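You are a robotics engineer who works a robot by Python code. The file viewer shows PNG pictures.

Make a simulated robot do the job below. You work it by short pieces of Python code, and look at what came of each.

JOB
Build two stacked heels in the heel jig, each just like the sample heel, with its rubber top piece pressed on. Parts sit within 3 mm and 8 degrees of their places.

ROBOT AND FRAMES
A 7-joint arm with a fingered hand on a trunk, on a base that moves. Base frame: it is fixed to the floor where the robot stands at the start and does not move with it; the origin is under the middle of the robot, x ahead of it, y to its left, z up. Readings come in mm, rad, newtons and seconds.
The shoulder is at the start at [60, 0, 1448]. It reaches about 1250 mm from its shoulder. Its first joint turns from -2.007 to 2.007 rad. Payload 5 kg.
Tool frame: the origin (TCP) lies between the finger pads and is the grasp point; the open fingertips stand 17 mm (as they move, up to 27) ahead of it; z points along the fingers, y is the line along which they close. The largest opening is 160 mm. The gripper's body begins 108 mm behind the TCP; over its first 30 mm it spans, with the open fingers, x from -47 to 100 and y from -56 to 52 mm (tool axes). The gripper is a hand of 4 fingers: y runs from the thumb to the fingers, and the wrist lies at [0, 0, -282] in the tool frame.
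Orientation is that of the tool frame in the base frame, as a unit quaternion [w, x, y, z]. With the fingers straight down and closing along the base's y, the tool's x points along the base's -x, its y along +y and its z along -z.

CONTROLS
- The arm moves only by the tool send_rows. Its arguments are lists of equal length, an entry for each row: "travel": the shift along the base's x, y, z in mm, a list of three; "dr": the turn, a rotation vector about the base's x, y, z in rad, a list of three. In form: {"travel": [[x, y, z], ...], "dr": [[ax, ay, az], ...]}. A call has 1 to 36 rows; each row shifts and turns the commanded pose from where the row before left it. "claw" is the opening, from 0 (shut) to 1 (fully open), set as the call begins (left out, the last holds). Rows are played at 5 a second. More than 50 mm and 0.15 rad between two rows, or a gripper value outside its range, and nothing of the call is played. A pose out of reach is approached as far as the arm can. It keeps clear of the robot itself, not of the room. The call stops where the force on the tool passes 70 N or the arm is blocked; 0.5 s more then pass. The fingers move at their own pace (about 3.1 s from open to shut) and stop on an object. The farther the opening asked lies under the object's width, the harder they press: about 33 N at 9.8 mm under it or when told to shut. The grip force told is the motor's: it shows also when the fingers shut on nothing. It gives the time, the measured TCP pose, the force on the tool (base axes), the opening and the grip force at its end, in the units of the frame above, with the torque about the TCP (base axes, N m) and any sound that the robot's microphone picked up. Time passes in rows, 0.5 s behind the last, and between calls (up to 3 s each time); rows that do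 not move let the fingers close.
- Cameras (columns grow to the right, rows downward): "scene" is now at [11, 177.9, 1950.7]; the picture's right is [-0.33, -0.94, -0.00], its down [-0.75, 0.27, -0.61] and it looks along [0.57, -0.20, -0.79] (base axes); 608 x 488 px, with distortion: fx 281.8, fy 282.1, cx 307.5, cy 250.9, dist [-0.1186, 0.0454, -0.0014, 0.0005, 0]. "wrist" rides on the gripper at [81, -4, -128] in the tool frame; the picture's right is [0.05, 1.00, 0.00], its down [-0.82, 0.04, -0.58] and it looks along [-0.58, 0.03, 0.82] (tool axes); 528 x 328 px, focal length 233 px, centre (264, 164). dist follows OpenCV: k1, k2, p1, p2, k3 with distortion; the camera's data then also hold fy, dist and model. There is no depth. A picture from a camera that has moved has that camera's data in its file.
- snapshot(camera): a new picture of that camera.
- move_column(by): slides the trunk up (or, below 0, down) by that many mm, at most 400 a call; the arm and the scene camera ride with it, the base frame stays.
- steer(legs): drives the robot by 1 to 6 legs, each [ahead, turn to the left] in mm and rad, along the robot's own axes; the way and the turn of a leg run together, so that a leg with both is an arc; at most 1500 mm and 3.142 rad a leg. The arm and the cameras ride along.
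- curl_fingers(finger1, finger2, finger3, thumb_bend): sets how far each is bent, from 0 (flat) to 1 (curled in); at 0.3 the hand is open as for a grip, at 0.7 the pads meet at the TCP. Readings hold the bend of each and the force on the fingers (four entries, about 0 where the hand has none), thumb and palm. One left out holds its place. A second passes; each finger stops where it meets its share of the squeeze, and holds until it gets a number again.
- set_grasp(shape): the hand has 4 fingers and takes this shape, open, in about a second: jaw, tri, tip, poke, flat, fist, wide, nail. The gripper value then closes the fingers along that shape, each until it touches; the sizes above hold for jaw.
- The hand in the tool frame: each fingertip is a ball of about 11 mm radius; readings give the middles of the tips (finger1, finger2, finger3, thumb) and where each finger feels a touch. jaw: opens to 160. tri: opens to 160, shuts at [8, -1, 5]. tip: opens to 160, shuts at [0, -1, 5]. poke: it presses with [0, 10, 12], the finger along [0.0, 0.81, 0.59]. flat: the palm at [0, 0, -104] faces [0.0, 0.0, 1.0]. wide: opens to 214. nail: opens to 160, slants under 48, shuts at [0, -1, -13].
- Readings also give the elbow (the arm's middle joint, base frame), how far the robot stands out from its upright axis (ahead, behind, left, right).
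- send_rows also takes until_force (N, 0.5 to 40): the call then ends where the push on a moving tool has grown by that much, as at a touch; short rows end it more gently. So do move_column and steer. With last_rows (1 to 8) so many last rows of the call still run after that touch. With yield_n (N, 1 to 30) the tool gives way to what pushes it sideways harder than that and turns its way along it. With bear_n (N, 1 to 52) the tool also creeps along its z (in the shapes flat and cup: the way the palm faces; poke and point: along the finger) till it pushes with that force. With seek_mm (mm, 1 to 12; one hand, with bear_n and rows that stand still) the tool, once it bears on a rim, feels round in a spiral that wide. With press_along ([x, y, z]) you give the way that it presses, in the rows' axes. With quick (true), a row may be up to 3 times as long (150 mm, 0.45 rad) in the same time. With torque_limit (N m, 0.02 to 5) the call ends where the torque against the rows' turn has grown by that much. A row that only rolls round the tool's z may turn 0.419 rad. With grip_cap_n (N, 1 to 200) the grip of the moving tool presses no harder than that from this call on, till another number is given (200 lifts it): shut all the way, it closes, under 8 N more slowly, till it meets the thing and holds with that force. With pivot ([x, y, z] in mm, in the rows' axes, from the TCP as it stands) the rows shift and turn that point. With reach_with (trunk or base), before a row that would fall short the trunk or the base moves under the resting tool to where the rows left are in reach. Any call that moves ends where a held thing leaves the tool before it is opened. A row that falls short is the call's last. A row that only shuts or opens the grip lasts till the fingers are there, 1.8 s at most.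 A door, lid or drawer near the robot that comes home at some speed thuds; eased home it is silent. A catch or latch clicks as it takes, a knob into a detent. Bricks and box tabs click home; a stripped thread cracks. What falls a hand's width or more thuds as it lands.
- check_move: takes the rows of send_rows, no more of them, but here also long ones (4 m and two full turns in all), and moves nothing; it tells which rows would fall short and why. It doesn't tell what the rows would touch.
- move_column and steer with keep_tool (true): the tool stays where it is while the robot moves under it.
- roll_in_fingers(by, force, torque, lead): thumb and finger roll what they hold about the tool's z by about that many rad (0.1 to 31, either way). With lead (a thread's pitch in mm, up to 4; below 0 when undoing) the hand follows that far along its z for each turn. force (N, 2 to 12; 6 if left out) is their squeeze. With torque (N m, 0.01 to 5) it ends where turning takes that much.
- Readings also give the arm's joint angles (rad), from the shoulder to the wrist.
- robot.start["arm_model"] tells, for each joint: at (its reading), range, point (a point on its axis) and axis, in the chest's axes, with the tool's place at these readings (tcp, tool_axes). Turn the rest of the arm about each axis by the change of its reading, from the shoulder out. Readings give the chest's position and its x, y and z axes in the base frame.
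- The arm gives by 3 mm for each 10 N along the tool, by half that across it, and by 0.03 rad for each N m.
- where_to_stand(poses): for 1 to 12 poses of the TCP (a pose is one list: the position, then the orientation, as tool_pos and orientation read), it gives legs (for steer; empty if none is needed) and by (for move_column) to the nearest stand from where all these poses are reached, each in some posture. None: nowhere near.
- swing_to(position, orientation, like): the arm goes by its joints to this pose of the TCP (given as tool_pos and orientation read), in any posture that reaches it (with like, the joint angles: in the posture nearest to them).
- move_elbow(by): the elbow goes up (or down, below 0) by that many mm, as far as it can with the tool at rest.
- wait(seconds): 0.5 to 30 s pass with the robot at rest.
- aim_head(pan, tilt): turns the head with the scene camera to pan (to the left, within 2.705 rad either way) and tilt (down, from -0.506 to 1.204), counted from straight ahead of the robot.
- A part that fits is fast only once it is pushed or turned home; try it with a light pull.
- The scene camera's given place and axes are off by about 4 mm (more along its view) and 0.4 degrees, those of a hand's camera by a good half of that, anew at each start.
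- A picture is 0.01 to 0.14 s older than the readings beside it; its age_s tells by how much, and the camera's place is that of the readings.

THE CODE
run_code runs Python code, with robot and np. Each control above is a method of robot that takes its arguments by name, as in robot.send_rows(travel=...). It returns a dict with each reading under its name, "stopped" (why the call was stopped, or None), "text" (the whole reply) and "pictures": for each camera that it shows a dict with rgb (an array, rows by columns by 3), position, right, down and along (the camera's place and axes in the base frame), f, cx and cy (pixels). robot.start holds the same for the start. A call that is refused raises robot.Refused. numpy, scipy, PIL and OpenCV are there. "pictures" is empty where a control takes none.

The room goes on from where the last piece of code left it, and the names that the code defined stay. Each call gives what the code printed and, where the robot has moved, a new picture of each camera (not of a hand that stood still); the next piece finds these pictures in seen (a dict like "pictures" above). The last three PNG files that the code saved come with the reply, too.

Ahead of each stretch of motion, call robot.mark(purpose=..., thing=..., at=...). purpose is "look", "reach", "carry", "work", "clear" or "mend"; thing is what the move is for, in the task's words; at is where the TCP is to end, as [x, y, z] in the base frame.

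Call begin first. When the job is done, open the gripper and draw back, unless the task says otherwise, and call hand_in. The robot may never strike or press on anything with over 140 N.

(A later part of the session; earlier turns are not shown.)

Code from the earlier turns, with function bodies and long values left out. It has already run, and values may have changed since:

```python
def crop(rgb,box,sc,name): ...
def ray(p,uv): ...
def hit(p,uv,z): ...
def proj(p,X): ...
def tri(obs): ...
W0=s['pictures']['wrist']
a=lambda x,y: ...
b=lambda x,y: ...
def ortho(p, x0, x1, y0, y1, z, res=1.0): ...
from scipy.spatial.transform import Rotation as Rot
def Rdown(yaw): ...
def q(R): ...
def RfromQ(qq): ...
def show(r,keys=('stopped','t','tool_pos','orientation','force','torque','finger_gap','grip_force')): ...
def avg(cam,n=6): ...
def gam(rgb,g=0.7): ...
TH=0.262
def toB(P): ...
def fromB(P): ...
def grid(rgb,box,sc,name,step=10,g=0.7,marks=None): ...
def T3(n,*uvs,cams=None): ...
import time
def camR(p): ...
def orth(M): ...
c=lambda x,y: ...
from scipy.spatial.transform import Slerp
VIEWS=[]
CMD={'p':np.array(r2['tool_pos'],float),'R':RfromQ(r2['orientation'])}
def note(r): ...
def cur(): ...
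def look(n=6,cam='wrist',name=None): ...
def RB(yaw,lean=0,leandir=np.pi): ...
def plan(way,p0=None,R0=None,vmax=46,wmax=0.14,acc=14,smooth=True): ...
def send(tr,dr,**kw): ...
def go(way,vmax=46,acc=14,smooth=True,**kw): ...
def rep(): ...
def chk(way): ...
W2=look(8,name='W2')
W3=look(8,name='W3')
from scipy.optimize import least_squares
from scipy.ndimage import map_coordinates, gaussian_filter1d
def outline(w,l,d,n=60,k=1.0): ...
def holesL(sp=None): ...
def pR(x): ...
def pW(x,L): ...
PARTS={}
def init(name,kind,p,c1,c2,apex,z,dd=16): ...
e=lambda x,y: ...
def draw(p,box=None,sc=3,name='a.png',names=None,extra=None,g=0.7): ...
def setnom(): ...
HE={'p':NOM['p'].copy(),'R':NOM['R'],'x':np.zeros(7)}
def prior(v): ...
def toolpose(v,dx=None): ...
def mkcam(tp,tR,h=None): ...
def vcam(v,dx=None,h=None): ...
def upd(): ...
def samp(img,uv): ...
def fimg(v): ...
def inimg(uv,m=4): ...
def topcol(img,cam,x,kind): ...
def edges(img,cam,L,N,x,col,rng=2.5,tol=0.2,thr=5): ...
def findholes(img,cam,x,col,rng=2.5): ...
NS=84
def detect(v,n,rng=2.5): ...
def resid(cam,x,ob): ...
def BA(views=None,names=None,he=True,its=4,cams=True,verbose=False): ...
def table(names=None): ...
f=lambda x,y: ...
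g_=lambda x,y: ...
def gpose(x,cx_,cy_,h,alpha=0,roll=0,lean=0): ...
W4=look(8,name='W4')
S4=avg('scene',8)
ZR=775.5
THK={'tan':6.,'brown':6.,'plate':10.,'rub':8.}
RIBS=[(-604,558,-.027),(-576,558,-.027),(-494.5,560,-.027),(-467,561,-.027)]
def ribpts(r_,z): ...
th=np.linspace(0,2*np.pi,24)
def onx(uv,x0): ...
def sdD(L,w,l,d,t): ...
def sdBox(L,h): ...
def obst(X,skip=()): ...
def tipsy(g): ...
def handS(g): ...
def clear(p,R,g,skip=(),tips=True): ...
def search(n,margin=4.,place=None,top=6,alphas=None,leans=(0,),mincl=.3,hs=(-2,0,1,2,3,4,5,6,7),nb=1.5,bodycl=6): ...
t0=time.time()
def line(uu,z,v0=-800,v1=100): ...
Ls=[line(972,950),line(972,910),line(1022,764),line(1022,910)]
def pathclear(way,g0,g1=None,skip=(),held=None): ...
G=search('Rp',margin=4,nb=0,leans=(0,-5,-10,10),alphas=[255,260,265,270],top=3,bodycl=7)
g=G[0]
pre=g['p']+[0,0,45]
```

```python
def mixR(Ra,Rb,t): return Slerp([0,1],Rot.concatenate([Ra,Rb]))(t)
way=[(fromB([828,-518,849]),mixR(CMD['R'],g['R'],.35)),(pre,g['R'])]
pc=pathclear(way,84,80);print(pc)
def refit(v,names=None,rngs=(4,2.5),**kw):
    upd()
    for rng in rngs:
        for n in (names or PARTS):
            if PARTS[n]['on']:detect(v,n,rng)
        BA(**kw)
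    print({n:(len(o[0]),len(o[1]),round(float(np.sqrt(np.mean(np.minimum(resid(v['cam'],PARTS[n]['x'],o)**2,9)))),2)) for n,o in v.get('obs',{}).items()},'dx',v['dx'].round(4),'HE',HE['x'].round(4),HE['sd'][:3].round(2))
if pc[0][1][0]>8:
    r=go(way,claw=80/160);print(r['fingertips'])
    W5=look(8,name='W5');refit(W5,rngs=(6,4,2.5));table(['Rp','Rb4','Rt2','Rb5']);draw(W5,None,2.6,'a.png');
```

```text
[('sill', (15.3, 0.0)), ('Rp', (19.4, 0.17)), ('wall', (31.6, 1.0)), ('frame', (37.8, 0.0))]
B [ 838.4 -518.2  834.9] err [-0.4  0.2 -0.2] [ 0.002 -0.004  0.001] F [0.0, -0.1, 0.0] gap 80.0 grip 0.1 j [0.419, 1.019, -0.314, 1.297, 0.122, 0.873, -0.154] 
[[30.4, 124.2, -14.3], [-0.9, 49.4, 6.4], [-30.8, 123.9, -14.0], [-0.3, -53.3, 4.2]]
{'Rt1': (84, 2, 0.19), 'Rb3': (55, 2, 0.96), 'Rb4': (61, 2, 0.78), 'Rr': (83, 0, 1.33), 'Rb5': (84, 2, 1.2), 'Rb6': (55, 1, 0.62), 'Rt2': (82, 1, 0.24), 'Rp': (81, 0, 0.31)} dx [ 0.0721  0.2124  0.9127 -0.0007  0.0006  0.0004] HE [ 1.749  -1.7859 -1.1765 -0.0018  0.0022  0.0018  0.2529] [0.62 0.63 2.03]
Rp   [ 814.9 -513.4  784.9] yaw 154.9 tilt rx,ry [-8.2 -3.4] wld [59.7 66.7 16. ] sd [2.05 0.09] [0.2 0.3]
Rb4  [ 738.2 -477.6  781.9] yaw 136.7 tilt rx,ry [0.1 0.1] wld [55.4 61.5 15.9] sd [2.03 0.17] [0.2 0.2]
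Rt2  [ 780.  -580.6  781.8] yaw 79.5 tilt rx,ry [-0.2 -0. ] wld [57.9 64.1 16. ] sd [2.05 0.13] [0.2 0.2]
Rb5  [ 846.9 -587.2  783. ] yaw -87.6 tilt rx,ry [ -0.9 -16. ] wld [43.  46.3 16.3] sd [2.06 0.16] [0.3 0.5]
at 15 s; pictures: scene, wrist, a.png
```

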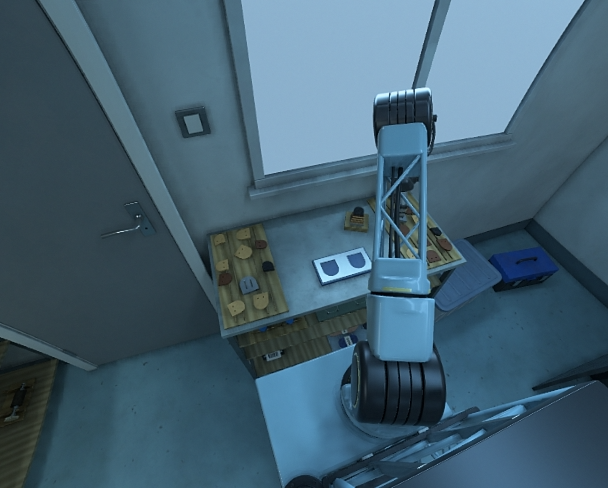

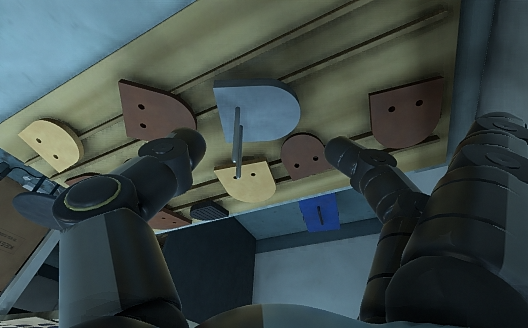

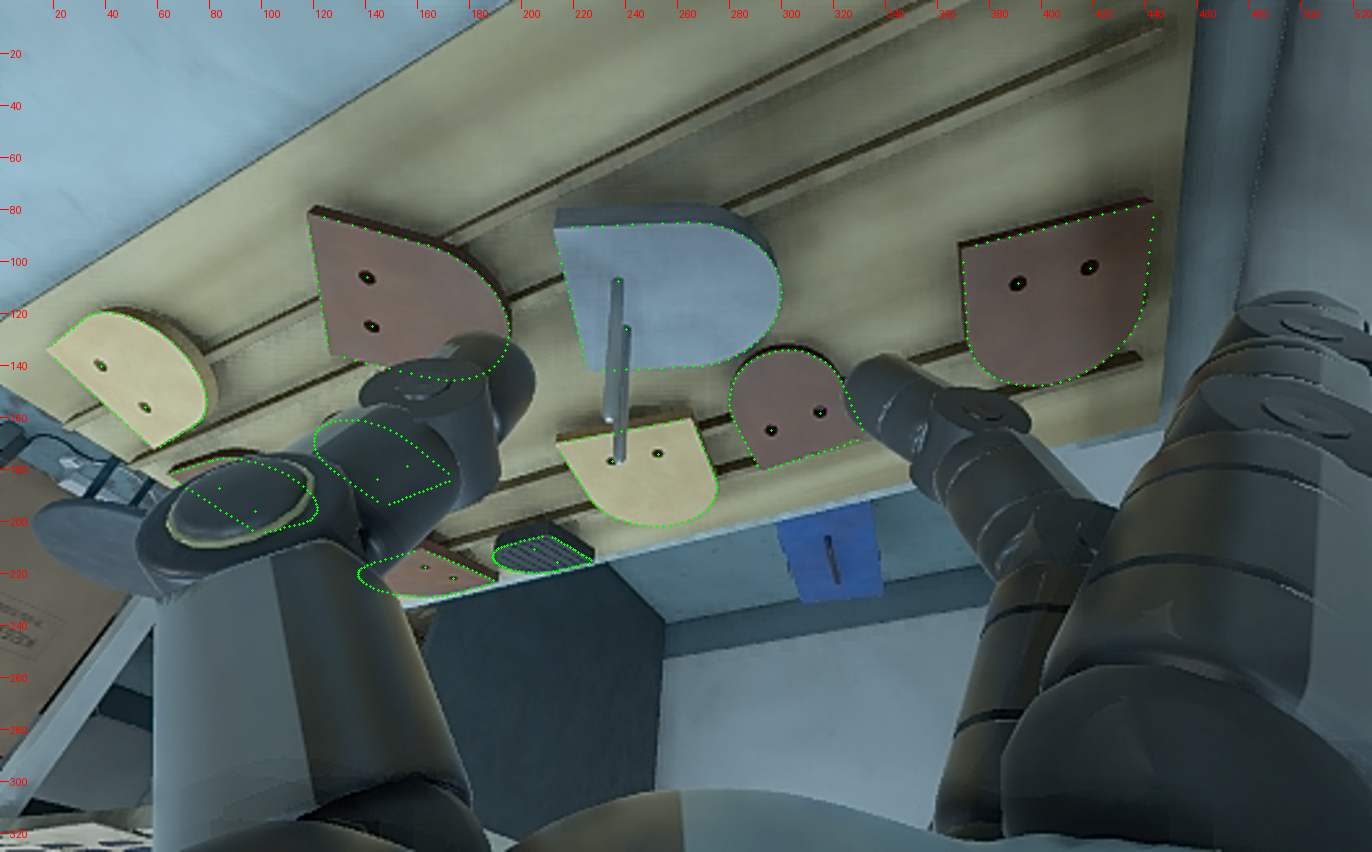

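```python
GT={0:(10,-12.5),80:(49.4,-53.3),159.8:(89.7,-92.7)}
C5=W5['cam'];CT=mkcam(np.zeros(3),Rot.identity())
def circ(cam,X,r):
    d_=X-cam['position'];d_/=np.linalg.norm(d_);e1=np.cross(d_,cam['right']);e1/=np.linalg.norm(e1);e2=np.cross(d_,e1)
    return proj(cam,X+r*(np.outer(np.cos(th),e1)+np.outer(np.sin(th),e2)))
ex=[circ(CT,np.array([0,49.4,6.3]),11),circ(CT,np.array([0,-53.3,4.1]),11)]
for n,t in(('Rp',8),('Rp',10),('Rb4',6),('Rb6',6),('Rb5',6)):
    x=PARTS[n]['x'];L,_=outline(*x[6:9],n=50);ex.append(proj(C5,pW(x,L-[0,0,t])))
x=PARTS['Rp']['x'];ex.append(proj(C5,pW(x,np.array([[0,y,z] for y in(-10,10) for z in(50,52,54,56)]))))
grid(W5['rgb'],(160,65,360,185),7,'a.png',marks=ex,g=.55)
grid(W5['rgb'],(330,0,480,160),7,'b.png',marks=ex+[proj(C5,ribpts(r_,ZR)) for r_ in RIBS],g=.55)
table()
```

```text
Rb1  [ 583.3 -533.4  774.6] yaw 175.2 tilt rx,ry [-1.1  0.3] wld [51.4 55.8 15.5] sd [2.08 0.35] [0.9 0.6]
Rt1  [ 618.5 -463.9  780.7] yaw -176.6 tilt rx,ry [14.2 -1.2] wld [49.5 54.  16.1] sd [2.04 0.13] [0.3 0.2]
Rb2  [ 669.1 -550.4  774.4] yaw -88.1 tilt rx,ry [0.2 0.8] wld [46.7 51.4 16. ] sd [2.07 0.22] [0.6 0.8]
Rb3  [ 636.7 -618.2  779.9] yaw -0.5 tilt rx,ry [11.9 -0.1] wld [55.9 61.7 16. ] sd [2.06 0.37] [0.4 0.2]
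Rb4  [ 738.2 -477.6  781.9] yaw 136.7 tilt rx,ry [0.1 0.1] wld [55.4 61.5 15.9] sd [2.03 0.17] [0.2 0.2]
Rr   [ 700.5 -626.8  780.5] yaw -2.4 tilt rx,ry [12.3  0.3] wld [41.1 43.4 16. ] sd [2.06 0.4 ] [0.4 0.3]
Rb5  [ 846.9 -587.2  783. ] yaw -87.6 tilt rx,ry [ -0.9 -16. ] wld [43.  46.3 16.3] sd [2.06 0.16] [0.3 0.5]
Rb6  [ 939.3 -565.1  778.1] yaw 81.2 tilt rx,ry [-1.2 10. ] wld [51.5 56.3 16. ] sd [2.07 0.35] [0.4 0.3]
Rt2  [ 780.  -580.6  781.8] yaw 79.5 tilt rx,ry [-0.2 -0. ] wld [57.9 64.1 16. ] sd [2.05 0.13] [0.2 0.2]
Sr   [ 850.4 -317.9  850. ] yaw 150.4 tilt rx,ry [0. 0.] wld [41.3 43.6 16. ] sd [3.09 0.19] [0.1 0.1]
Rp_old [ 845.3 -504.6  786.5] yaw 153.3 tilt rx,ry [-10.3  -3.9] wld [59.7 65.9 16. ] sd [2.13 0.25] [0.5 1. ]
Rp   [ 814.9 -513.4  784.9] yaw 154.9 tilt rx,ry [-8.2 -3.4] wld [59.7 66.7 16. ] sd [2.05 0.09] [0.2 0.3]
at 15 s; pictures: a.png, b.png
```

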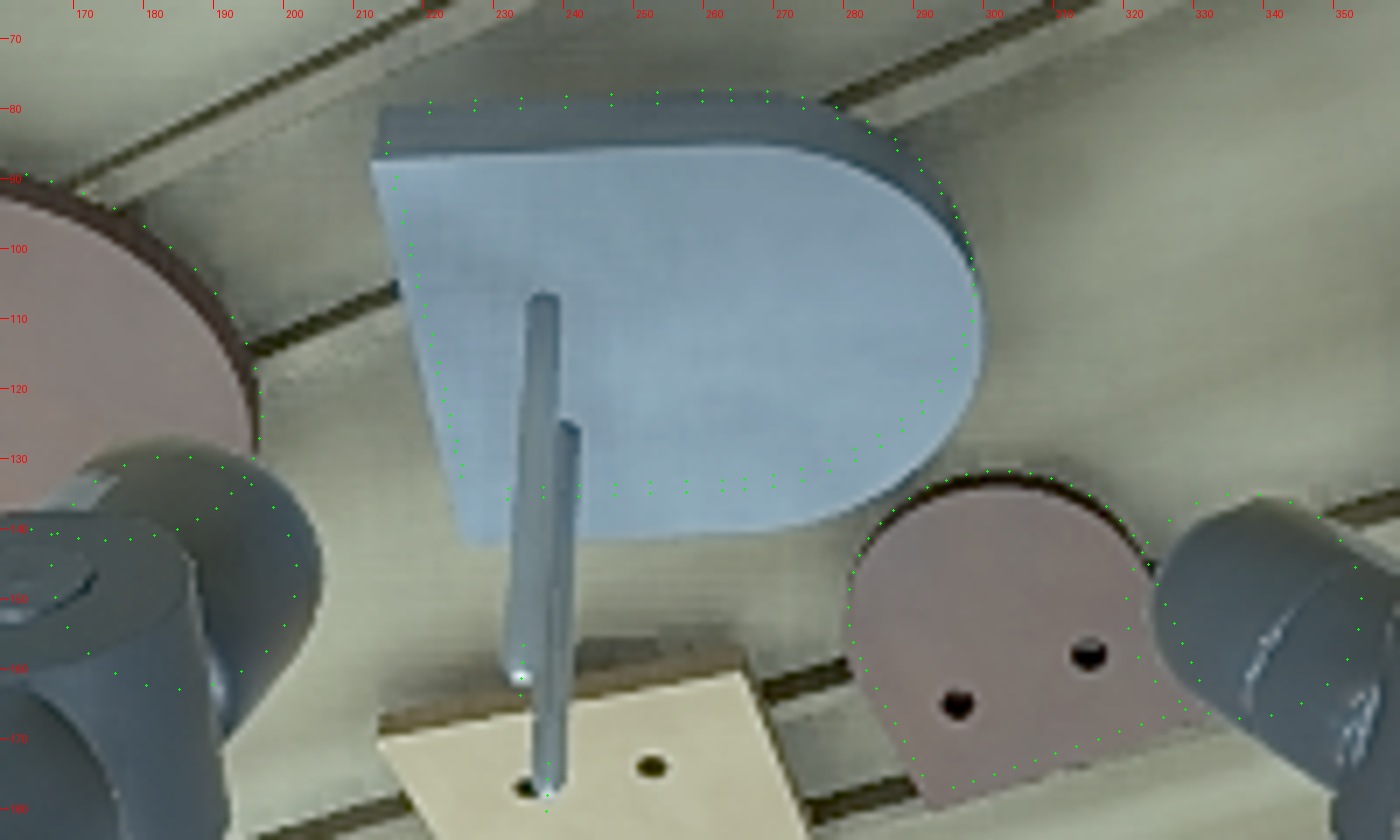

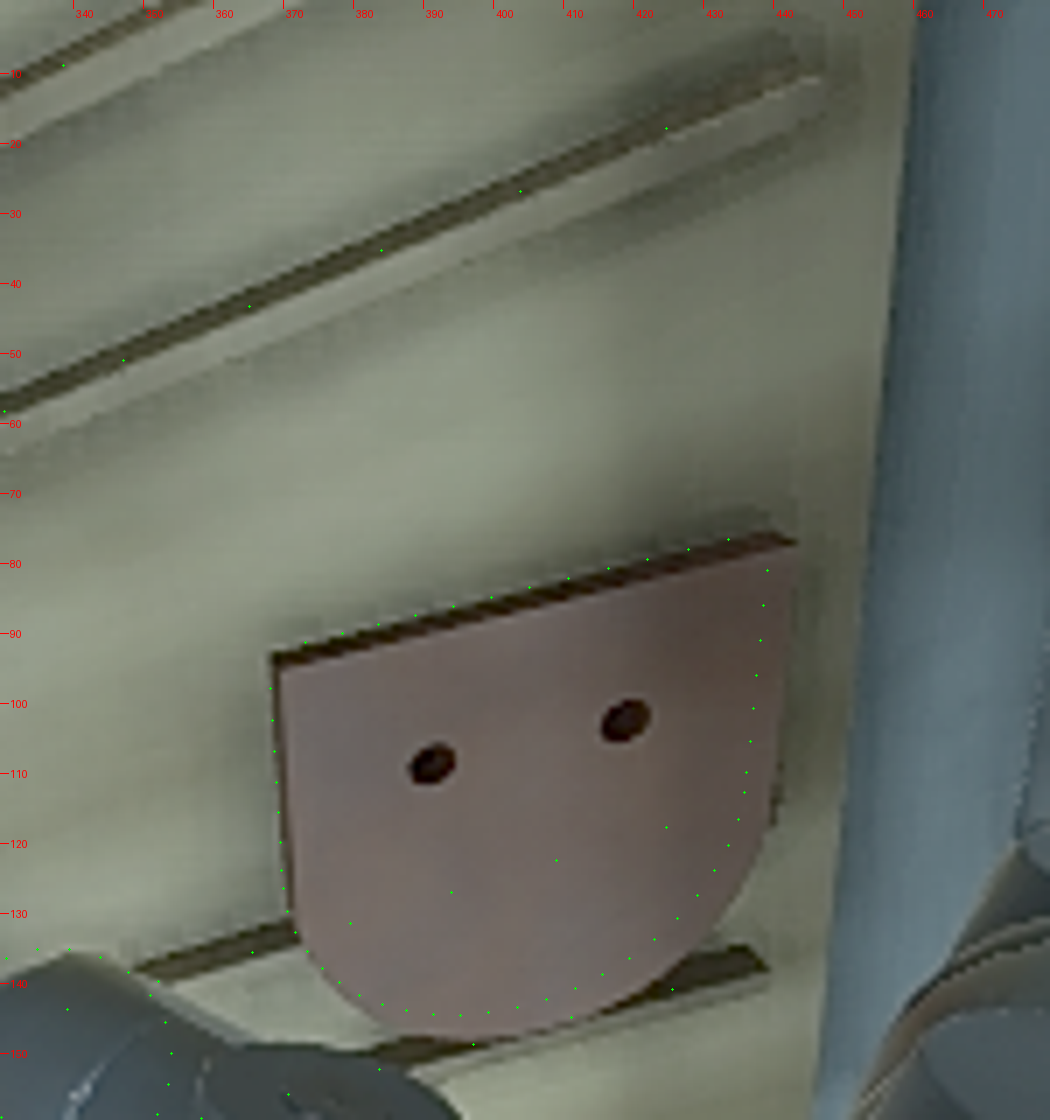

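```python
import inspect
THK['plate']=9.;ZB=768.6;ZR=776.2
RIBS=[(-605.3,556,-.027),(-577.5,556,-.027),(-496,558,-.027),(-468.2,559,-.027)]
RF,RT=10.5,12.5
def tipsy(g): return -1+g/2+RF,-1-g/2-RT
_handS=handS
def handS(g):
    S=_handS(g);S[0,3]=RF;S[1,3]=RT;S[1,2]=4.2;return S
def search(n,margin=4.,place=None,top=6,alphas=None,leans=(0,),mincl=.3,hs=(-2,0,1,2,3,4,5,6,7),nb=1.5,bodycl=6,offs=np.arange(-14,14.1,2),quiet=False,maxang=42):
    P=PARTS[n];x=P['x'];w,l,d=x[6:9];t=THK[P['kind']]
    xc=d-l+w/2;A1=w*(d-xc);A2=np.pi*w*w/8;com=np.array([(A1*(d+xc)/2+A2*(xc-2*w/(3*np.pi)))/(A1+A2),0])
    al,of,h1,h2=[a_.ravel() for a_ in np.meshgrid(np.radians(np.arange(0,360,5.)) if alphas is None else np.radians(alphas),offs,hs,np.array(hs)+1.,indexing='ij')]
    ex=np.c_[np.cos(al),np.sin(al)];ey=np.c_[np.sin(al),-np.cos(al)]
    def ball(sg,h,rad):
        lo=np.zeros(len(al));hi=np.full(len(al),70.)
        for _ in range(14):
            m=(lo+hi)/2;C=np.c_[com+ex*of[:,None]+sg*ey*m[:,None],h];out=sdD(C,w,l,d,t)>rad;hi=np.where(out,m,hi);lo=np.where(out,lo,m)
        N=np.stack([sdD(C+np.eye(3)[j]*.05,w,l,d,t)-sdD(C-np.eye(3)[j]*.05,w,l,d,t) for j in range(3)],1);N/=np.linalg.norm(N,axis=1,keepdims=True)
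        return C,N
    Cf,Nf=ball(1,h1,RF);Ct,Nt=ball(-1,h2,RT);cf=Cf-RF*Nf;ct=Ct-RT*Nt;u=cf-ct;u/=np.linalg.norm(u,axis=1,keepdims=True)
    ang=np.degrees(np.maximum(np.arccos(np.clip((u*Nf).sum(1),-1,1)),np.arccos(np.clip(-(u*Nt).sum(1),-1,1))))
    corner=np.min([np.hypot(c_[:,0]-d,np.abs(c_[:,1])-w/2) for c_ in(cf,ct)],0)
    ok=(ang<maxang)&(corner>7)
    al,of,h1,h2,Cf,Ct,ang=[a_[ok] for a_ in(al,of,h1,h2,Cf,Ct,ang)]
    Wf=pW(x,Cf);Wt=pW(x,Ct);Y=Wf-Wt;gap=np.linalg.norm(Y,axis=1)-RF-RT;Y/=np.linalg.norm(Y,axis=1,keepdims=True)
    Y=Y+np.array([0,0,1])*(2.1/(gap+23))[:,None]
    cg=np.full(len(al),99.);cn=cg.copy()
    for X,rad in((Wf,RF),(Wt,RT),(Wf+Y*margin,RF),(Wt-Y*margin,RT)):
        for k,v in obst(X,(n,)).items():
            if k in('board','rib'):cg=np.minimum(cg,v-rad)
            else:cn=np.minimum(cn,v-rad)
    sc=np.maximum(ang,8)+.5*np.abs(of)+2*np.maximum(0,4-cn)+2*np.maximum(0,1.5-cg)+1.5*np.maximum(0,.5-h1)+1.5*np.maximum(0,1.5-h2)+.2*np.abs(h2-h1-1.5)
    sc+=(1-np.cos(al))*1.5
    sc[(cg<mincl)|(cn<nb)]=1e9
    out=[];used={}
    for i in np.argsort(sc)[:6000]:
        if sc[i]>1e8 or len(out)>=top:break
        key=int(round(np.degrees(al[i])/30))%12
        if used.get(key,0)>=40:continue
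        used[key]=used.get(key,0)+1
        y_=Y[i]/np.linalg.norm(Y[i]);z_=np.array([0,0,-1.]);z_=z_-y_*(z_@y_);z_/=np.linalg.norm(z_);R0=Rot.from_matrix(np.stack([np.cross(y_,z_),y_,z_],1))
        for ln in leans:
            R=R0*Rot.from_euler('y',np.radians(ln));yf,yt=tipsy(gap[i]);p=(Wf[i]+Wt[i])/2-R.apply([0,(yf+yt)/2,5.25])
            cb=min(clear(p,R,gap[i]+2*margin,(n,),False),clear(p+[0,0,40],R,gap[i]+2*margin,(n,),False))
            if cb[0]<bodycl:continue
            G=dict(n=n,p=p,R=R,gap=gap[i],ang=ang[i],al=np.degrees(al[i]),of=of[i],h=(h1[i],h2[i]),cg=cg[i],cn=cn[i],cb=cb,lean=ln,sc=sc[i],margin=margin,yawB=(np.degrees(np.arctan2(*(-R.apply([1,0,0]))[1::-1])-TH)+180)%360-180)
            if place is not None:
                Rr=pR(place)*pR(x).inv();pp=place[:3]+Rr.apply(p-x[:3]);G['cp']=clear(pp,Rr*R,gap[i]+8,(n,),False)
                if G['cp'][0]<3:continue
            out.append(G);used[key]=99;break
    if not quiet:
        for G in out:print({k:(np.round(v,1).tolist() if k not in('cb','cp','n') else ((round(float(v[0]),1),v[1]) if k!='n' else v)) for k,v in G.items() if k not in('p','R')})
    return out
G=search('Rp',margin=3.5,nb=0,leans=(-10,),alphas=[260,262.5,265,267.5,270],top=3,bodycl=4,offs=np.arange(-2,8.1,1))
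g=G[0];print(toB(g['p']),(g['R']*CMD['R'].inv()).as_rotvec(),toB(CMD['p']))
print(pathclear([(g['p'],g['R'])],g['gap']+7,skip=()))
```

```text
{'n': 'Rp', 'gap': 67.0, 'ang': 8.3, 'al': 265.0, 'of': 5.0, 'h': [0.0, 1.0], 'cg': 1.7, 'cn': 0.5, 'cb': (5.1, 'Rb6'), 'lean': -10, 'sc': 21.0, 'margin': 3.5, 'yawB': -119.2}
[ 834.22986286 -516.30016776  790.10856294] [0.0058944  0.02228939 0.00235861] [ 838.80575882 -518.48276352  835.09506078]
[('Rb4', (0.5, 1.0)), ('board', (2.1, 1.0)), ('rib', (2.8, 1.0)), ('Rp', (3.5, 1.0))]
at 15 s; pictures: none, as the robot has not moved
```

```python
def sync(v):
    """take the fitted pose of view v (taken at the present rest) as the pose that the rows start from"""
    p,R=toolpose(v);print('sync',toB(p-CMD['p']).round(2),(R*CMD['R'].inv()).as_rotvec().round(4));CMD['p'],CMD['R']=p,R
sync(W5)
tgt=g['p']+g['R'].apply([0,.4,0])+[0,0,.5]
r=go([(tgt+[0,0,18],g['R']),(tgt,g['R'])],claw=(g['gap']+5.5)/160,until_force=3,vmax=12,acc=6)
print(r['fingertips'],r['finger forces'])
W6=look(6,name='W6');refit(W6,rngs=(3,2));draw(W6,(120,40,400,220),4.5,'a.png',g=.55);table(['Rp','Rb4'])
print(toB(toolpose(W6)[0]-tgt))
```

```text
sync [0.1  0.54 0.41] [ 0.0018 -0.0042  0.0014]
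B [ 835.7 -518.2  790.9] err [ 1.1 -1.7  0.3] [-0.002  0.001  0.   ] F [-0.7, 0.9, 0.5] gap 71.9 grip 0.1 j [0.424, 1.089, -0.309, 1.264, 0.122, 0.862, -0.147] 
[[30.1, 122.9, -13.5], [-0.5, 47.1, 5.3], [-30.0, 122.5, -12.8], [0.0, -48.8, 3.9]] [0.0, 1.9, 0.0, 0.0, 0.1, 0.0]
{'Rt1': (60, 2, 0.21), 'Rb3': (31, 1, 0.86), 'Rb4': (42, 2, 0.85), 'Rr': (82, 0, 1.77), 'Rb5': (83, 2, 0.4), 'Rb6': (32, 1, 1.37), 'Rt2': (76, 1, 0.55), 'Rp': (68, 0, 0.49)} dx [-0.0859  0.1149 -0.2879  0.001   0.      0.0001] HE [ 1.6643 -1.8064 -1.262  -0.0014  0.0024  0.0016  0.1776] [0.56 0.56 2.01]
Rp   [ 814.9 -513.5  784.9] yaw 154.9 tilt rx,ry [-8.2 -3.3] wld [59.7 66.7 16. ] sd [2.02 0.09] [0.2 0.2]
Rb4  [ 738.1 -477.8  782.1] yaw 136.8 tilt rx,ry [0.1 0.1] wld [55.4 61.6 15.9] sd [2.01 0.16] [0.2 0.2]
[ 1.1737498 -1.2298008  0.1189289]
at 17 s; pictures: scene, wrist, a.png
```

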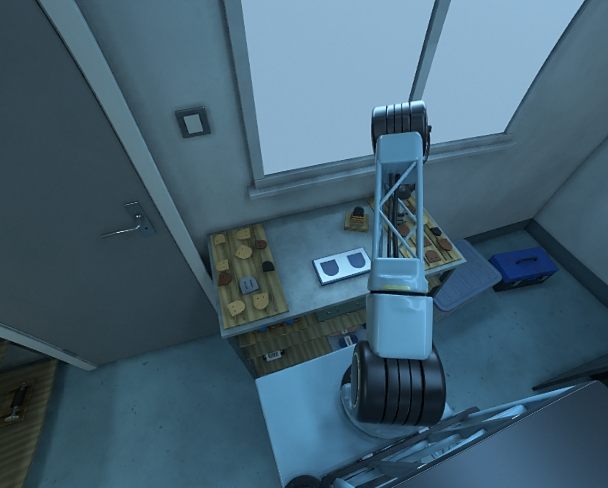

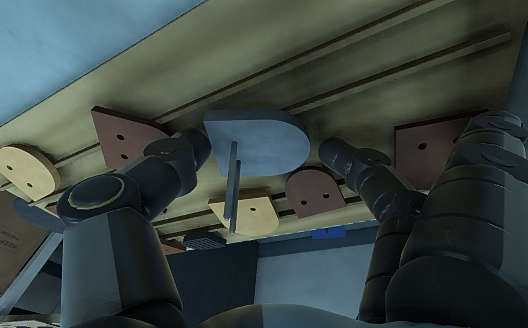

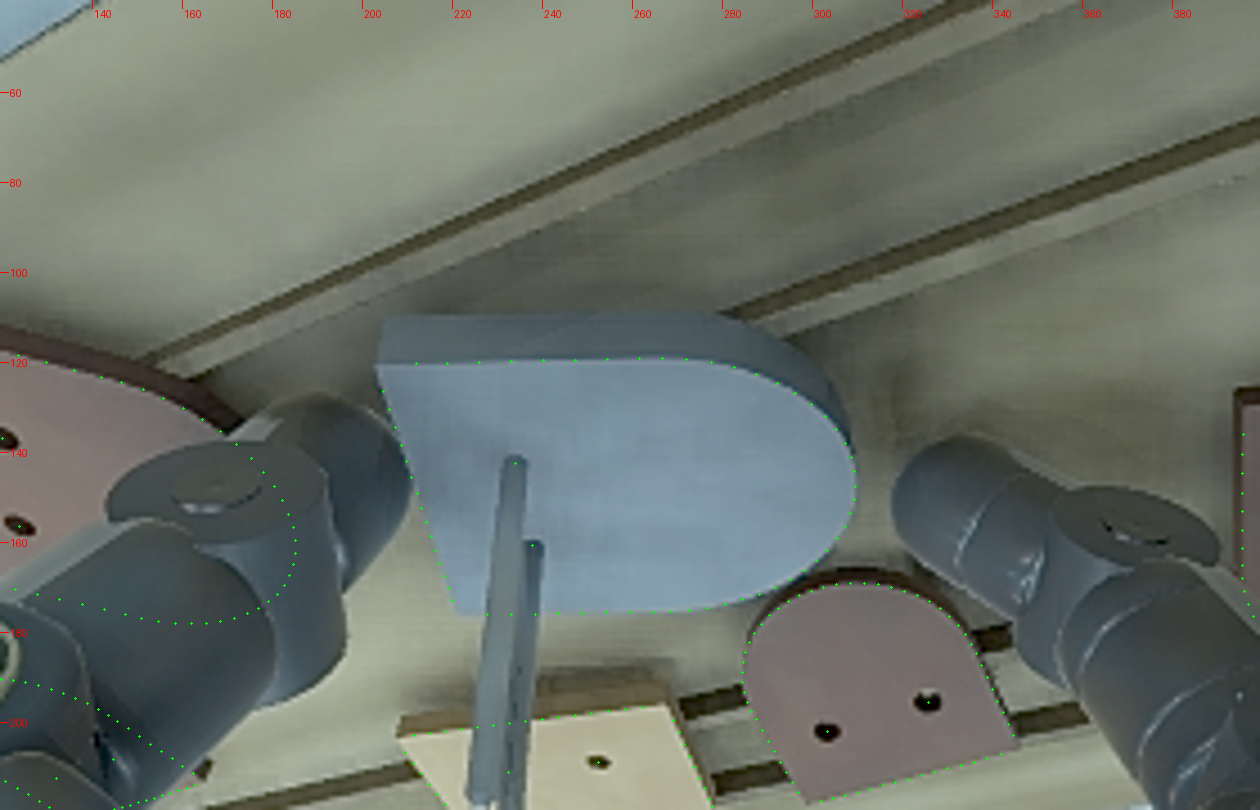

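```python
p6,R6=toolpose(W6);print('finger centre',toB(p6+R6.apply([0,46,6.3])),'thumb',toB(p6+R6.apply([0,-49,4.2])))
sync(W6)
robot.mark(purpose="reach",thing="right heel plate with two pins",at=CMD['p'].tolist())
r=send([[0,0,.4]]+[[0,0,0]]*2,np.zeros((3,3)),claw=(g['gap']-9)/160,grip_cap_n=18);rep();print(r['fingertips'],r['finger forces'],r['t'])
```

```text
finger centre [ 874.72881566 -541.30973695  781.74438533] thumb [ 792.71838561 -493.94772176  789.52505875]
sync [ 1.17 -1.23  0.12] [-0.0014  0.0013 -0.0004]
B [ 836.7 -515.5  790.9] err [ 1.   2.2 -0.2] [-0.003 -0.01   0.003] F [0.6, 0.2, 2.8] gap 61.2 grip 11.2 j [0.422, 1.082, -0.307, 1.279, 0.122, 0.845, -0.148] 
[[29.7, 108.4, -2.3], [1.0, 41.3, 6.3], [-30.3, 106.2, -0.8], [-0.2, -42.7, 4.1]] [1.3, 11.5, 2.1, 0.0, 11.4, 0.0] 18.9
at 19 s; pictures: scene, wrist
```

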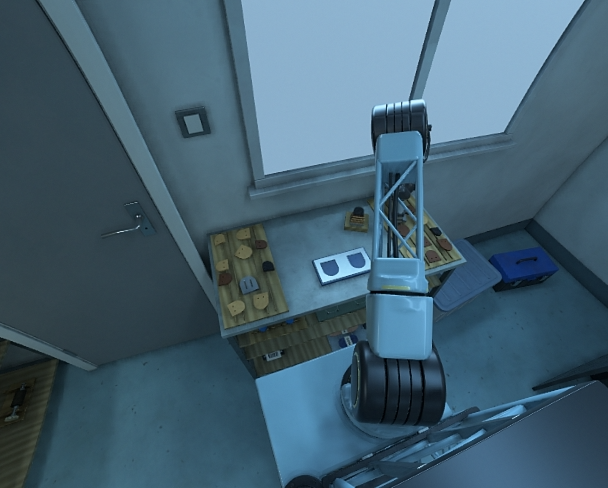

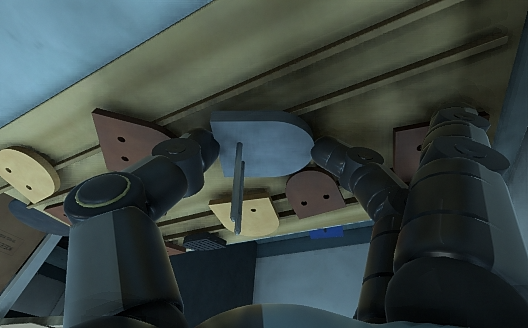

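```python
print(r['text'])
W7=look(6,name='W7');upd()
PARTS['Rp']['on']=False
PARTS['H']=dict(kind='plate',x=PARTS['Rp']['x'].copy(),on=True,pri={6:(59.7,.05),7:(66.7,.05),8:(16,.01)})
refit(W7,names=['H','Rb4','Rt2','Rb5','Rt1'],rngs=(5,3,2));table(['Rp','H'])
draw(W7,(120,60,500,240),3.6,'a.png',g=.5);
```

```text
t: 18.9
tool_pos: [941.7, -281.2, 790.9]
orientation: [0.034, 0.787, 0.611, -0.085]
force: [0.6, 0.2, 2.8]
mean force: [0.84, 0.55, 1.99]
torque: [-0.11, -0.32, 0.11]
finger_gap: 61.2
grip_force: 11.2
shape: tip
bend: [0.15, 0.55, 0.17, 0.55]
finger forces: [1.3, 11.5, 2.1, 0.0, 11.4, 0.0]
fingertips: [[29.7, 108.4, -2.3], [1.0, 41.3, 6.3], [-30.3, 106.2, -0.8], [-0.2, -42.7, 4.1]]
touch: [[25.5, 111.0, 5.9], [-0.7, 33.3, 6.8], [-28.1, 109.8, 7.3], [0.5, -32.8, 5.6]]
joint angles: [0.422, 1.082, -0.307, 1.279, 0.122, 0.845, -0.148]
elbow: [647.0, -56.1, 1346.8]
joints allow a turn about the tool's z of: [3.665, -3.491]
trunk travel left (down, up): [-504.0, 486.0]
robot x, y, heading: [135.9, 20.9, 0.259]
stands out: [826.0, 310.0, 350.0, 592.0]
chest position: [138.2, 18.2, 1149.5]
chest axes: [[0.9664, 0.2569, 0.0], [-0.2569, 0.9664, 0.0], [0.0, 0.0, 1.0]]
head pan, tilt: [-0.34, 0.918]
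{'H': (60, 0, 0.38), 'Rb4': (46, 2, 0.69), 'Rt2': (75, 1, 0.23), 'Rb5': (83, 2, 0.59), 'Rt1': (60, 2, 0.22)} dx [-0.2765  0.1005 -0.5099  0.0006 -0.0001  0.0004] HE [ 1.5828 -1.8466 -1.2489 -0.0013  0.0025  0.0016  0.165 ] [0.54 0.54 2.  ]
Rp   [ 814.9 -513.6  785.1] yaw 154.9 tilt rx,ry [-8.2 -3.3] wld [59.7 66.7 16. ] sd [2.01 0.09] [0.2 0.2]
H    [ 817.7 -513.7  785.4] yaw 153.9 tilt rx,ry [-8.2 -2.9] wld [59.7 66.7 16. ] sd [2.06 0.05] [0.3 0.5]
at 19 s; pictures: a.png
```

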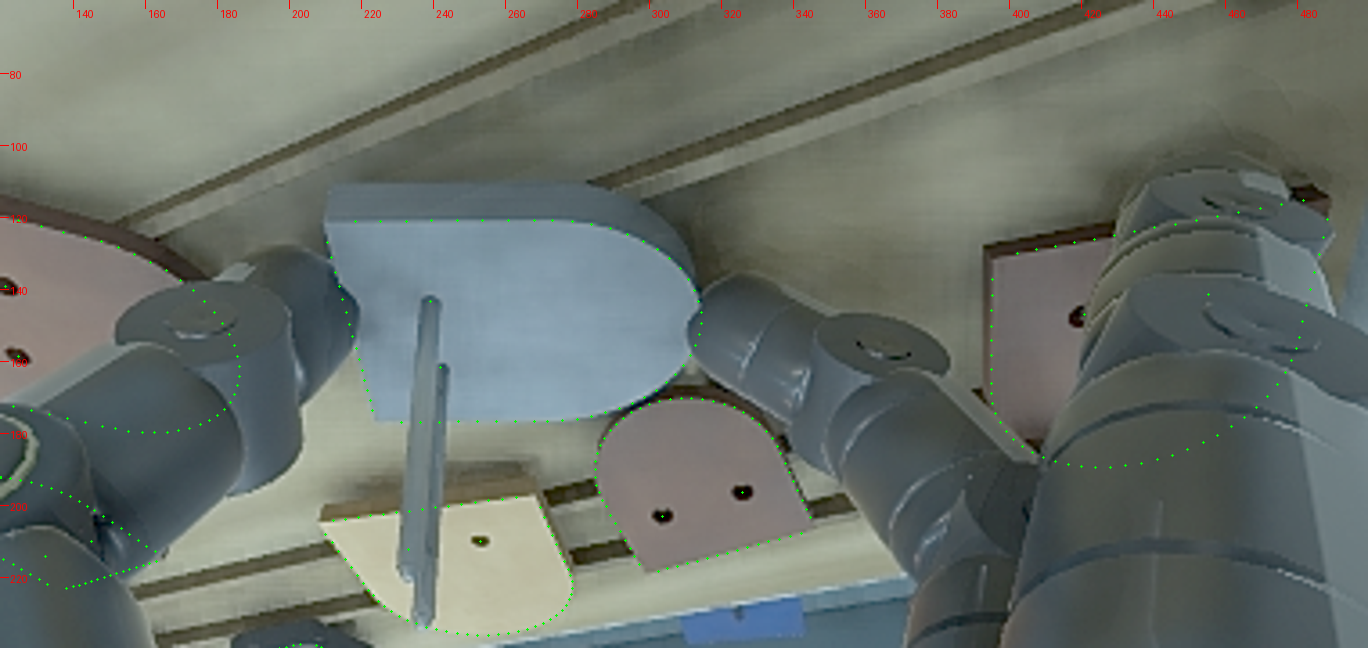

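```python
sync(W7)
robot.mark(purpose="carry",thing="heel plate to the left pocket of the heel jig",at=fromB([690,-122,790]).tolist())
r=go([(CMD['p']+[0,0,14],CMD['R']),(CMD['p']+fromB([-8,0,40]),CMD['R'])],vmax=14,acc=6)
print(r['fingertips'],r['finger forces'],r['bend'],r.get('touch'))
W8=look(6,name='W8');upd()
grid(W2['rgb'],(305,60,465,150),8,'a.png',step=10)
grid(W3['rgb'],(400,0,528,90),8,'b.png',step=10);
```

```text
sync [ 0.14  1.49 -0.26] [-0.0025 -0.0099  0.0031]
B [ 827.  -517.6  830.6] err [-0.9 -1.3 -0.2] [ 0.003  0.013 -0.004] F [-0.6, -0.4, -0.3] gap 61.2 grip 11.2 j [0.422, 1.021, -0.314, 1.307, 0.112, 0.885, -0.157] 
[[30.3, 99.5, 3.2], [1.0, 41.3, 6.3], [-30.1, 93.9, 4.4], [-0.2, -42.7, 4.1]] [0.0, 10.2, 0.1, 0.0, 10.2, 0.1] [0.23, 0.55, 0.27, 0.55] [None, [0.1, 34.0, 7.4], None, [0.9, -33.4, 5.2]]
at 20 s; pictures: scene, wrist, a.png, b.png
```

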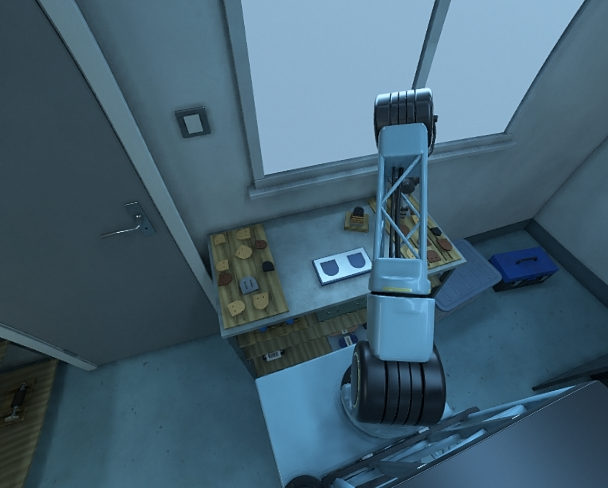

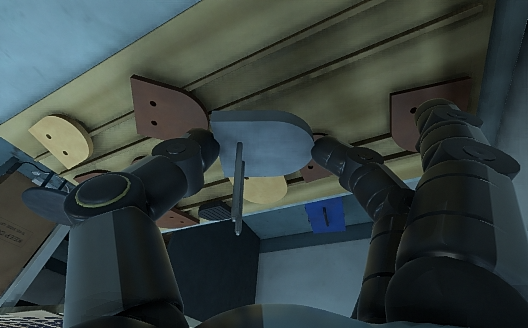

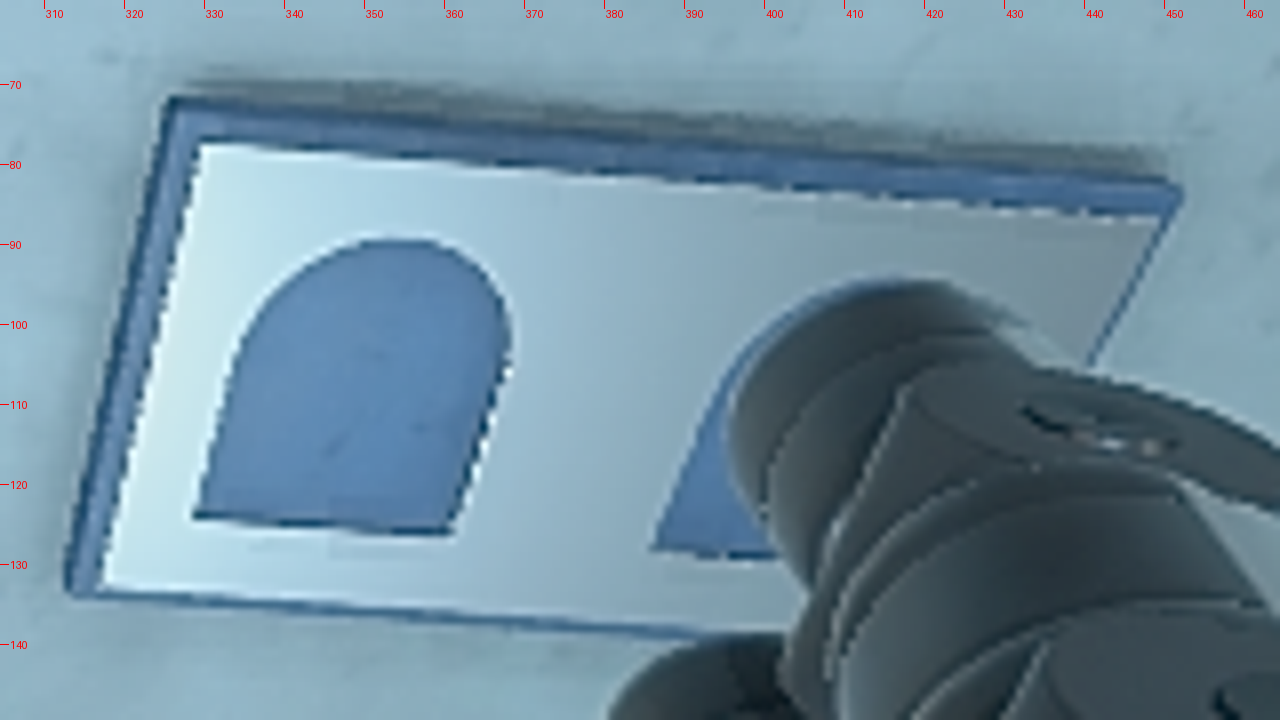

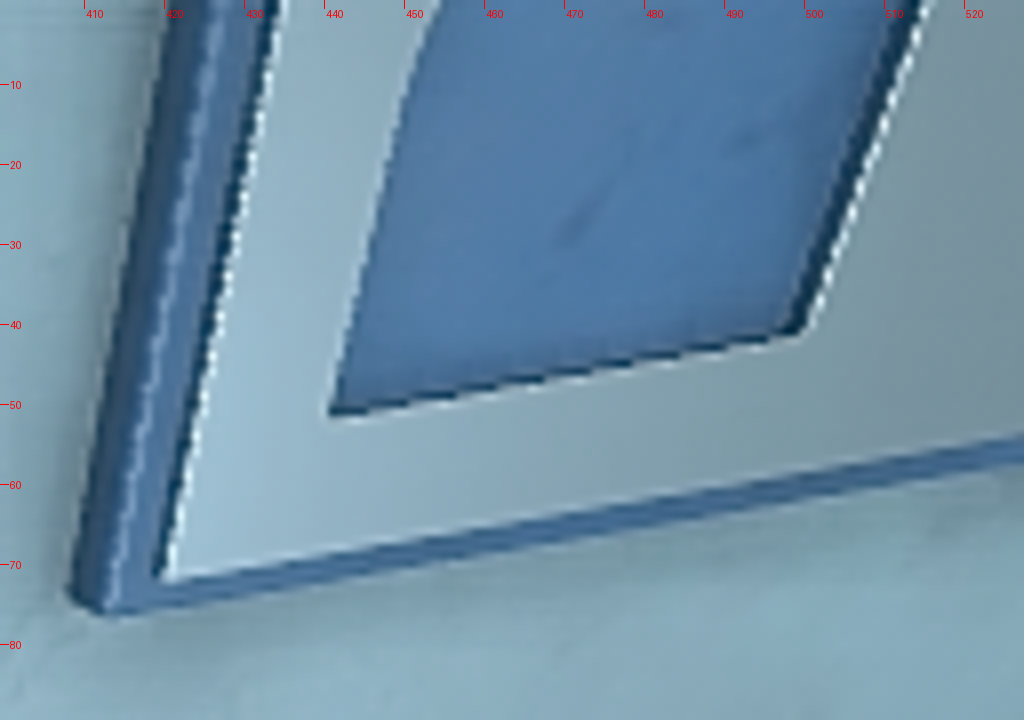

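```python
def outl(x,kind,n=NS):
    if kind!='rect':return outline(*x[6:9],n=n)
    w,l=x[6:8];a_=n//3;b_=n//2-a_;ta=np.linspace(-.48,.48,a_);tb=np.linspace(-.45,.45,b_)
    P=np.vstack([np.c_[np.full(a_,l/2),ta*w],np.c_[np.full(a_,-l/2),ta*w],np.c_[tb*l,np.full(b_,w/2)],np.c_[tb*l,np.full(b_,-w/2)]])
    N=np.vstack([np.tile([1.,0],(a_,1)),np.tile([-1.,0],(a_,1)),np.tile([0,1.],(b_,1)),np.tile([0,-1.],(b_,1))]);z=np.zeros((len(P),1))
    return np.hstack([P,z]),np.hstack([N,z])
def resid(cam,x,ob):
    E,H=ob[:2];L,_=outl(x,ob[2] if len(ob)>2 else None)
    uv=proj(cam,pW(x,np.vstack([L,holesL()])))
    r=((uv[E[:,0].astype(int)]-E[:,1:3])*E[:,3:5]).sum(1)/.45
    rh=(uv[NS+H[:,0].astype(int)]-H[:,1:3]).ravel()/.2
    return np.r_[r,rh]
def edgesJ(img,cam,L,N,x,rng,sg):
    """blue to white steps; sg=+1: white lies outward"""
    X=pW(x,L);T=np.cross([0,0,1],N)
    uv=proj(cam,X);t=proj(cam,pW(x,L+T*.5))-uv;t/=np.linalg.norm(t,axis=1,keepdims=True)
    n=np.c_[t[:,1],-t[:,0]];n*=sg*np.sign(((proj(cam,pW(x,L+N*.5))-uv)*n).sum(1))[:,None]
    ss=np.arange(-rng-3,rng+3.01,.25)
    pr=np.mean([samp(img,uv[:,None]+ss[None,:,None]*n[:,None]+o*t[:,None]) for o in(-1.5,-1,-.5,0,.5,1,1.5)],0)
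    g=gaussian_filter1d(pr[...,0],2,axis=1,order=1)*4;out=[]
    for i in np.where(inimg(uv,5)&((X-cam['position'])@cam['along']>40))[0]:
        gi=g[i];j=11+np.argmax(gi[11:-11])
        if gi[j]<6 or gi[j]<gi[j-1] or gi[j]<gi[j+1]:continue
        cb=pr[i,j-11:j-6].mean(0);cw=pr[i,j+7:j+12].mean(0)
        if cb[2]<1.5*cb[0] or cw[2]>1.5*cw[0] or cw[0]<60 or cw[2]<cw[0]*1.03 or cb[2]<45:continue
        o=.5*(gi[j-1]-gi[j+1])/(gi[j-1]-2*gi[j]+gi[j+1]);out.append((i,*(uv[i]+n[i]*(ss[j]+o*.25)),*n[i]))
    return np.array(out).reshape(-1,5)
_detect=detect
def detect(v,n,rng=2.5):
    P=PARTS[n]
    if P['kind'] not in('pocket','rect'):return _detect(v,n,rng)
    v.setdefault('obs',{}).pop(n,None);x=P['x']
    E=edgesJ(fimg(v),v['cam'],*outl(x,P['kind']),x,rng,1 if P['kind']=='pocket' else -1)
    if len(E)>=12:v['obs'][n]=(E,np.zeros((0,4)),P['kind'])
def draw(p,box=None,sc=3,name='a.png',names=None,extra=None,g=0.7):
    box=box or (0,0,p['rgb'].shape[1],p['rgb'].shape[0]);cam=p.get('cam',p);ms=[]
    for n,P in PARTS.items():
        if (names and n not in names) or (not names and not P['on']):continue
        x=P['x'];L,_=outl(x,P['kind'],60);X=pW(x,np.vstack([L,holesL()]) if P['kind'] in('tan','brown','plate') else L)
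        X=X[(X-cam['position'])@cam['along']>20]
        if len(X):ms.append(proj(cam,X))
    if extra is not None: ms+=list(extra)
    return grid(p['rgb'],box,sc,name,step=20,marks=ms,g=g)
C2=W2['cam'];C3=W3['cam']
ZJ=T3('jig corner',(317.3,132.3),(420,71.7),cams=(C2,C3))[2];T3('pocket corner',(328.3,124.2),(440.5,51.5),cams=(C2,C3));T3('pocket corner',(361,126.3),(500.5,40.5),cams=(C2,C3))
init('JR','pocket',C2,(328.3,124.2),(361,126.3),(357,89.3),ZJ)
Q=hit(C2,[(317.3,132.3),(329.5,77.3),(449.5,86.8),(385.5,128.3)],ZJ);print(toB(Q))
ey=(Q[2]-Q[1])/np.linalg.norm(Q[2]-Q[1])
PARTS['JL']=dict(kind='pocket',x=PARTS['JR']['x'].copy(),on=True);PARTS['JL']['x'][:3]+=ey*np.linalg.norm(Q[3]-hit(C2,[(328.3,124.2)],ZJ)[0])
PARTS['J']=dict(kind='rect',x=np.r_[(Q[0]+Q[2])/2,np.arctan2(-ey[0],ey[1]),0,0,np.linalg.norm(Q[2]-Q[1]),np.linalg.norm(Q[0]-Q[1]),0],on=True)
for n in('JL','JR','J'):PARTS[n]['pri']={8:(16 if n!='J' else 0,.01),4:(0,.001),5:(0,.001)};THK[PARTS[n]['kind']]=0
PARTS['JL']['pri'].update({2:(ZJ,1),6:(PARTS['JR']['x'][6],.5),7:(PARTS['JR']['x'][7],.5),3:(PARTS['JR']['x'][3],.01)})
PARTS['H']['on']=False
for rng in(3,2):
    for v in(W2,W3):
        for n in('JL','JR','J'):detect(v,n,rng)
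    BA()
table(['JL','JR','J']);draw(W2,(305,60,465,150),8,'a.png')
def inhand(v,x0,kind,rngs=(5,3,2),pri=None):
    """fit the held part in the tool frame; x0 = (p,R) of the part in the tool frame"""
    # work in a frame F = tool flipped so that z is up
    Fl=Rot.from_euler('x',np.pi);cam=mkcam(np.zeros(3),Fl);p0,R0,wld=x0
    Rf=Fl*R0;yaw=np.arctan2(*Rf.apply([1,0,0])[1::-1]);rv=(Rot.from_euler('z',-yaw)*Rf).as_rotvec();x=np.r_[Fl.apply(p0),yaw+rv[2],rv[:2],wld]
    img=fimg(v);xs=x.copy()
    for rng in rngs:
        col=topcol(img,cam,x,kind);L,N=outline(*x[6:9],n=NS)
        E=edges(img,cam,L,N,x,col,rng,tol=.3 if kind=='rub' else .2)
        S=handS(v['gap']+3)[:2];X=pW(x,L[E[:,0].astype(int)])
        far=np.all([np.linalg.norm(proj(cam,X)-proj(cam,Fl.apply(t_))[0],axis=1)>rr for t_,rr in((v['tips'][1],18.5),(v['tips'][3],22))],0);E=E[far]
        H=findholes(img,cam,x,col,rng) if kind in('tan','brown') else np.zeros((0,4))
        sol=least_squares(lambda y:np.r_[resid(cam,np.r_[y,wld],(E,H)),(y-xs[:6])/[5,5,4,.2,.2,.2]],x[:6],loss='cauchy',f_scale=1.5,x_scale=[1,1,1,.02,.02,.02]);x=np.r_[sol.x,wld]
    sd=np.sqrt(np.diag(np.linalg.inv(sol.jac.T@sol.jac)))
    p,R=Fl.inv().apply(x[:3]),Fl.inv()*pR(x)
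    print('inhand p',p.round(2),'yaw,rx,ry',np.degrees(x[3:6]).round(1),'chg',(p-p0).round(1),np.degrees((R0.inv()*R).as_rotvec()).round(1),'n',len(E),len(H),'rms',np.sqrt(np.mean(sol.fun[:-6]**2)).round(2),'sd',sd[:3].round(2),np.degrees(sd[3:]).round(1))
    v['held']=proj(cam,pW(x,np.vstack([outline(*wld)[0],holesL()])))
    return p,R,wld
def rel(v,x):
    p,R=toolpose(v);return R.inv().apply(x[:3]-p),R.inv()*pR(x),x[6:9].copy()
HELD=inhand(W8,rel(W7,PARTS['H']['x']),'plate')
refit(W8,names=['Rb4','Rt1','Rb6'],rngs=(3,2));table(['Rb6'])
draw(W8,(120,60,500,240),3.6,'b.png',g=.5,extra=[W8['held']]);
```

```text
jig corner [ 725.4 -285.5  775.7] 0.06
pocket corner [ 705.9 -269.   779.1] 0.1
pocket corner [ 707.9 -205.9  777.6] 0.09
[[ 725.30592051 -285.57858103  775.65779576]
 [ 622.11757673 -283.75052277  775.65779576]
 [ 627.93569156  -75.05650826  775.65779576]
 [ 710.60630253 -157.18301124  775.65779576]]
JL   [ 695.1 -125.4  775.7] yaw -1.2 tilt rx,ry [0. 0.] wld [62.9 68.4 16. ] sd [0. 0.] [0. 0.]
JR   [ 691.8 -237.1  778.1] yaw -1.7 tilt rx,ry [-0.  0.] wld [61.4 68.7 16. ] sd [2.17 0.31] [0.1 0.1]
J    [ 676.7 -181.6  777.5] yaw -1.7 tilt rx,ry [0. 0.] wld [207.3 103.9   0. ] sd [2.24 0.86] [0.1 0.1]
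inhand p [ -5.67 -16.76   7.6 ] yaw,rx,ry [ 94.  -18.2   0.5] chg [-0.1  0.   0.2] [-0.1 -0.2  0.3] n 53 0 rms 0.29 sd [0.35 0.23 0.58] [0.7 0.3 0.6]
{'Rb4': (63, 2, 0.61), 'Rt1': (84, 2, 0.22), 'Rb6': (40, 1, 0.7)} dx [ 0.1369  0.0666 -0.2727  0.0011 -0.0006  0.0015] HE [ 1.5804 -1.8541 -1.3    -0.0014  0.0026  0.0015  0.1209] [0.53 0.52 1.99]
Rb6  [ 939.2 -565.3  778.6] yaw 81.1 tilt rx,ry [-1.1 10. ] wld [51.6 56.4 16. ] sd [2.01 0.26] [0.4 0.3]
at 20 s; pictures: a.png, b.png
```

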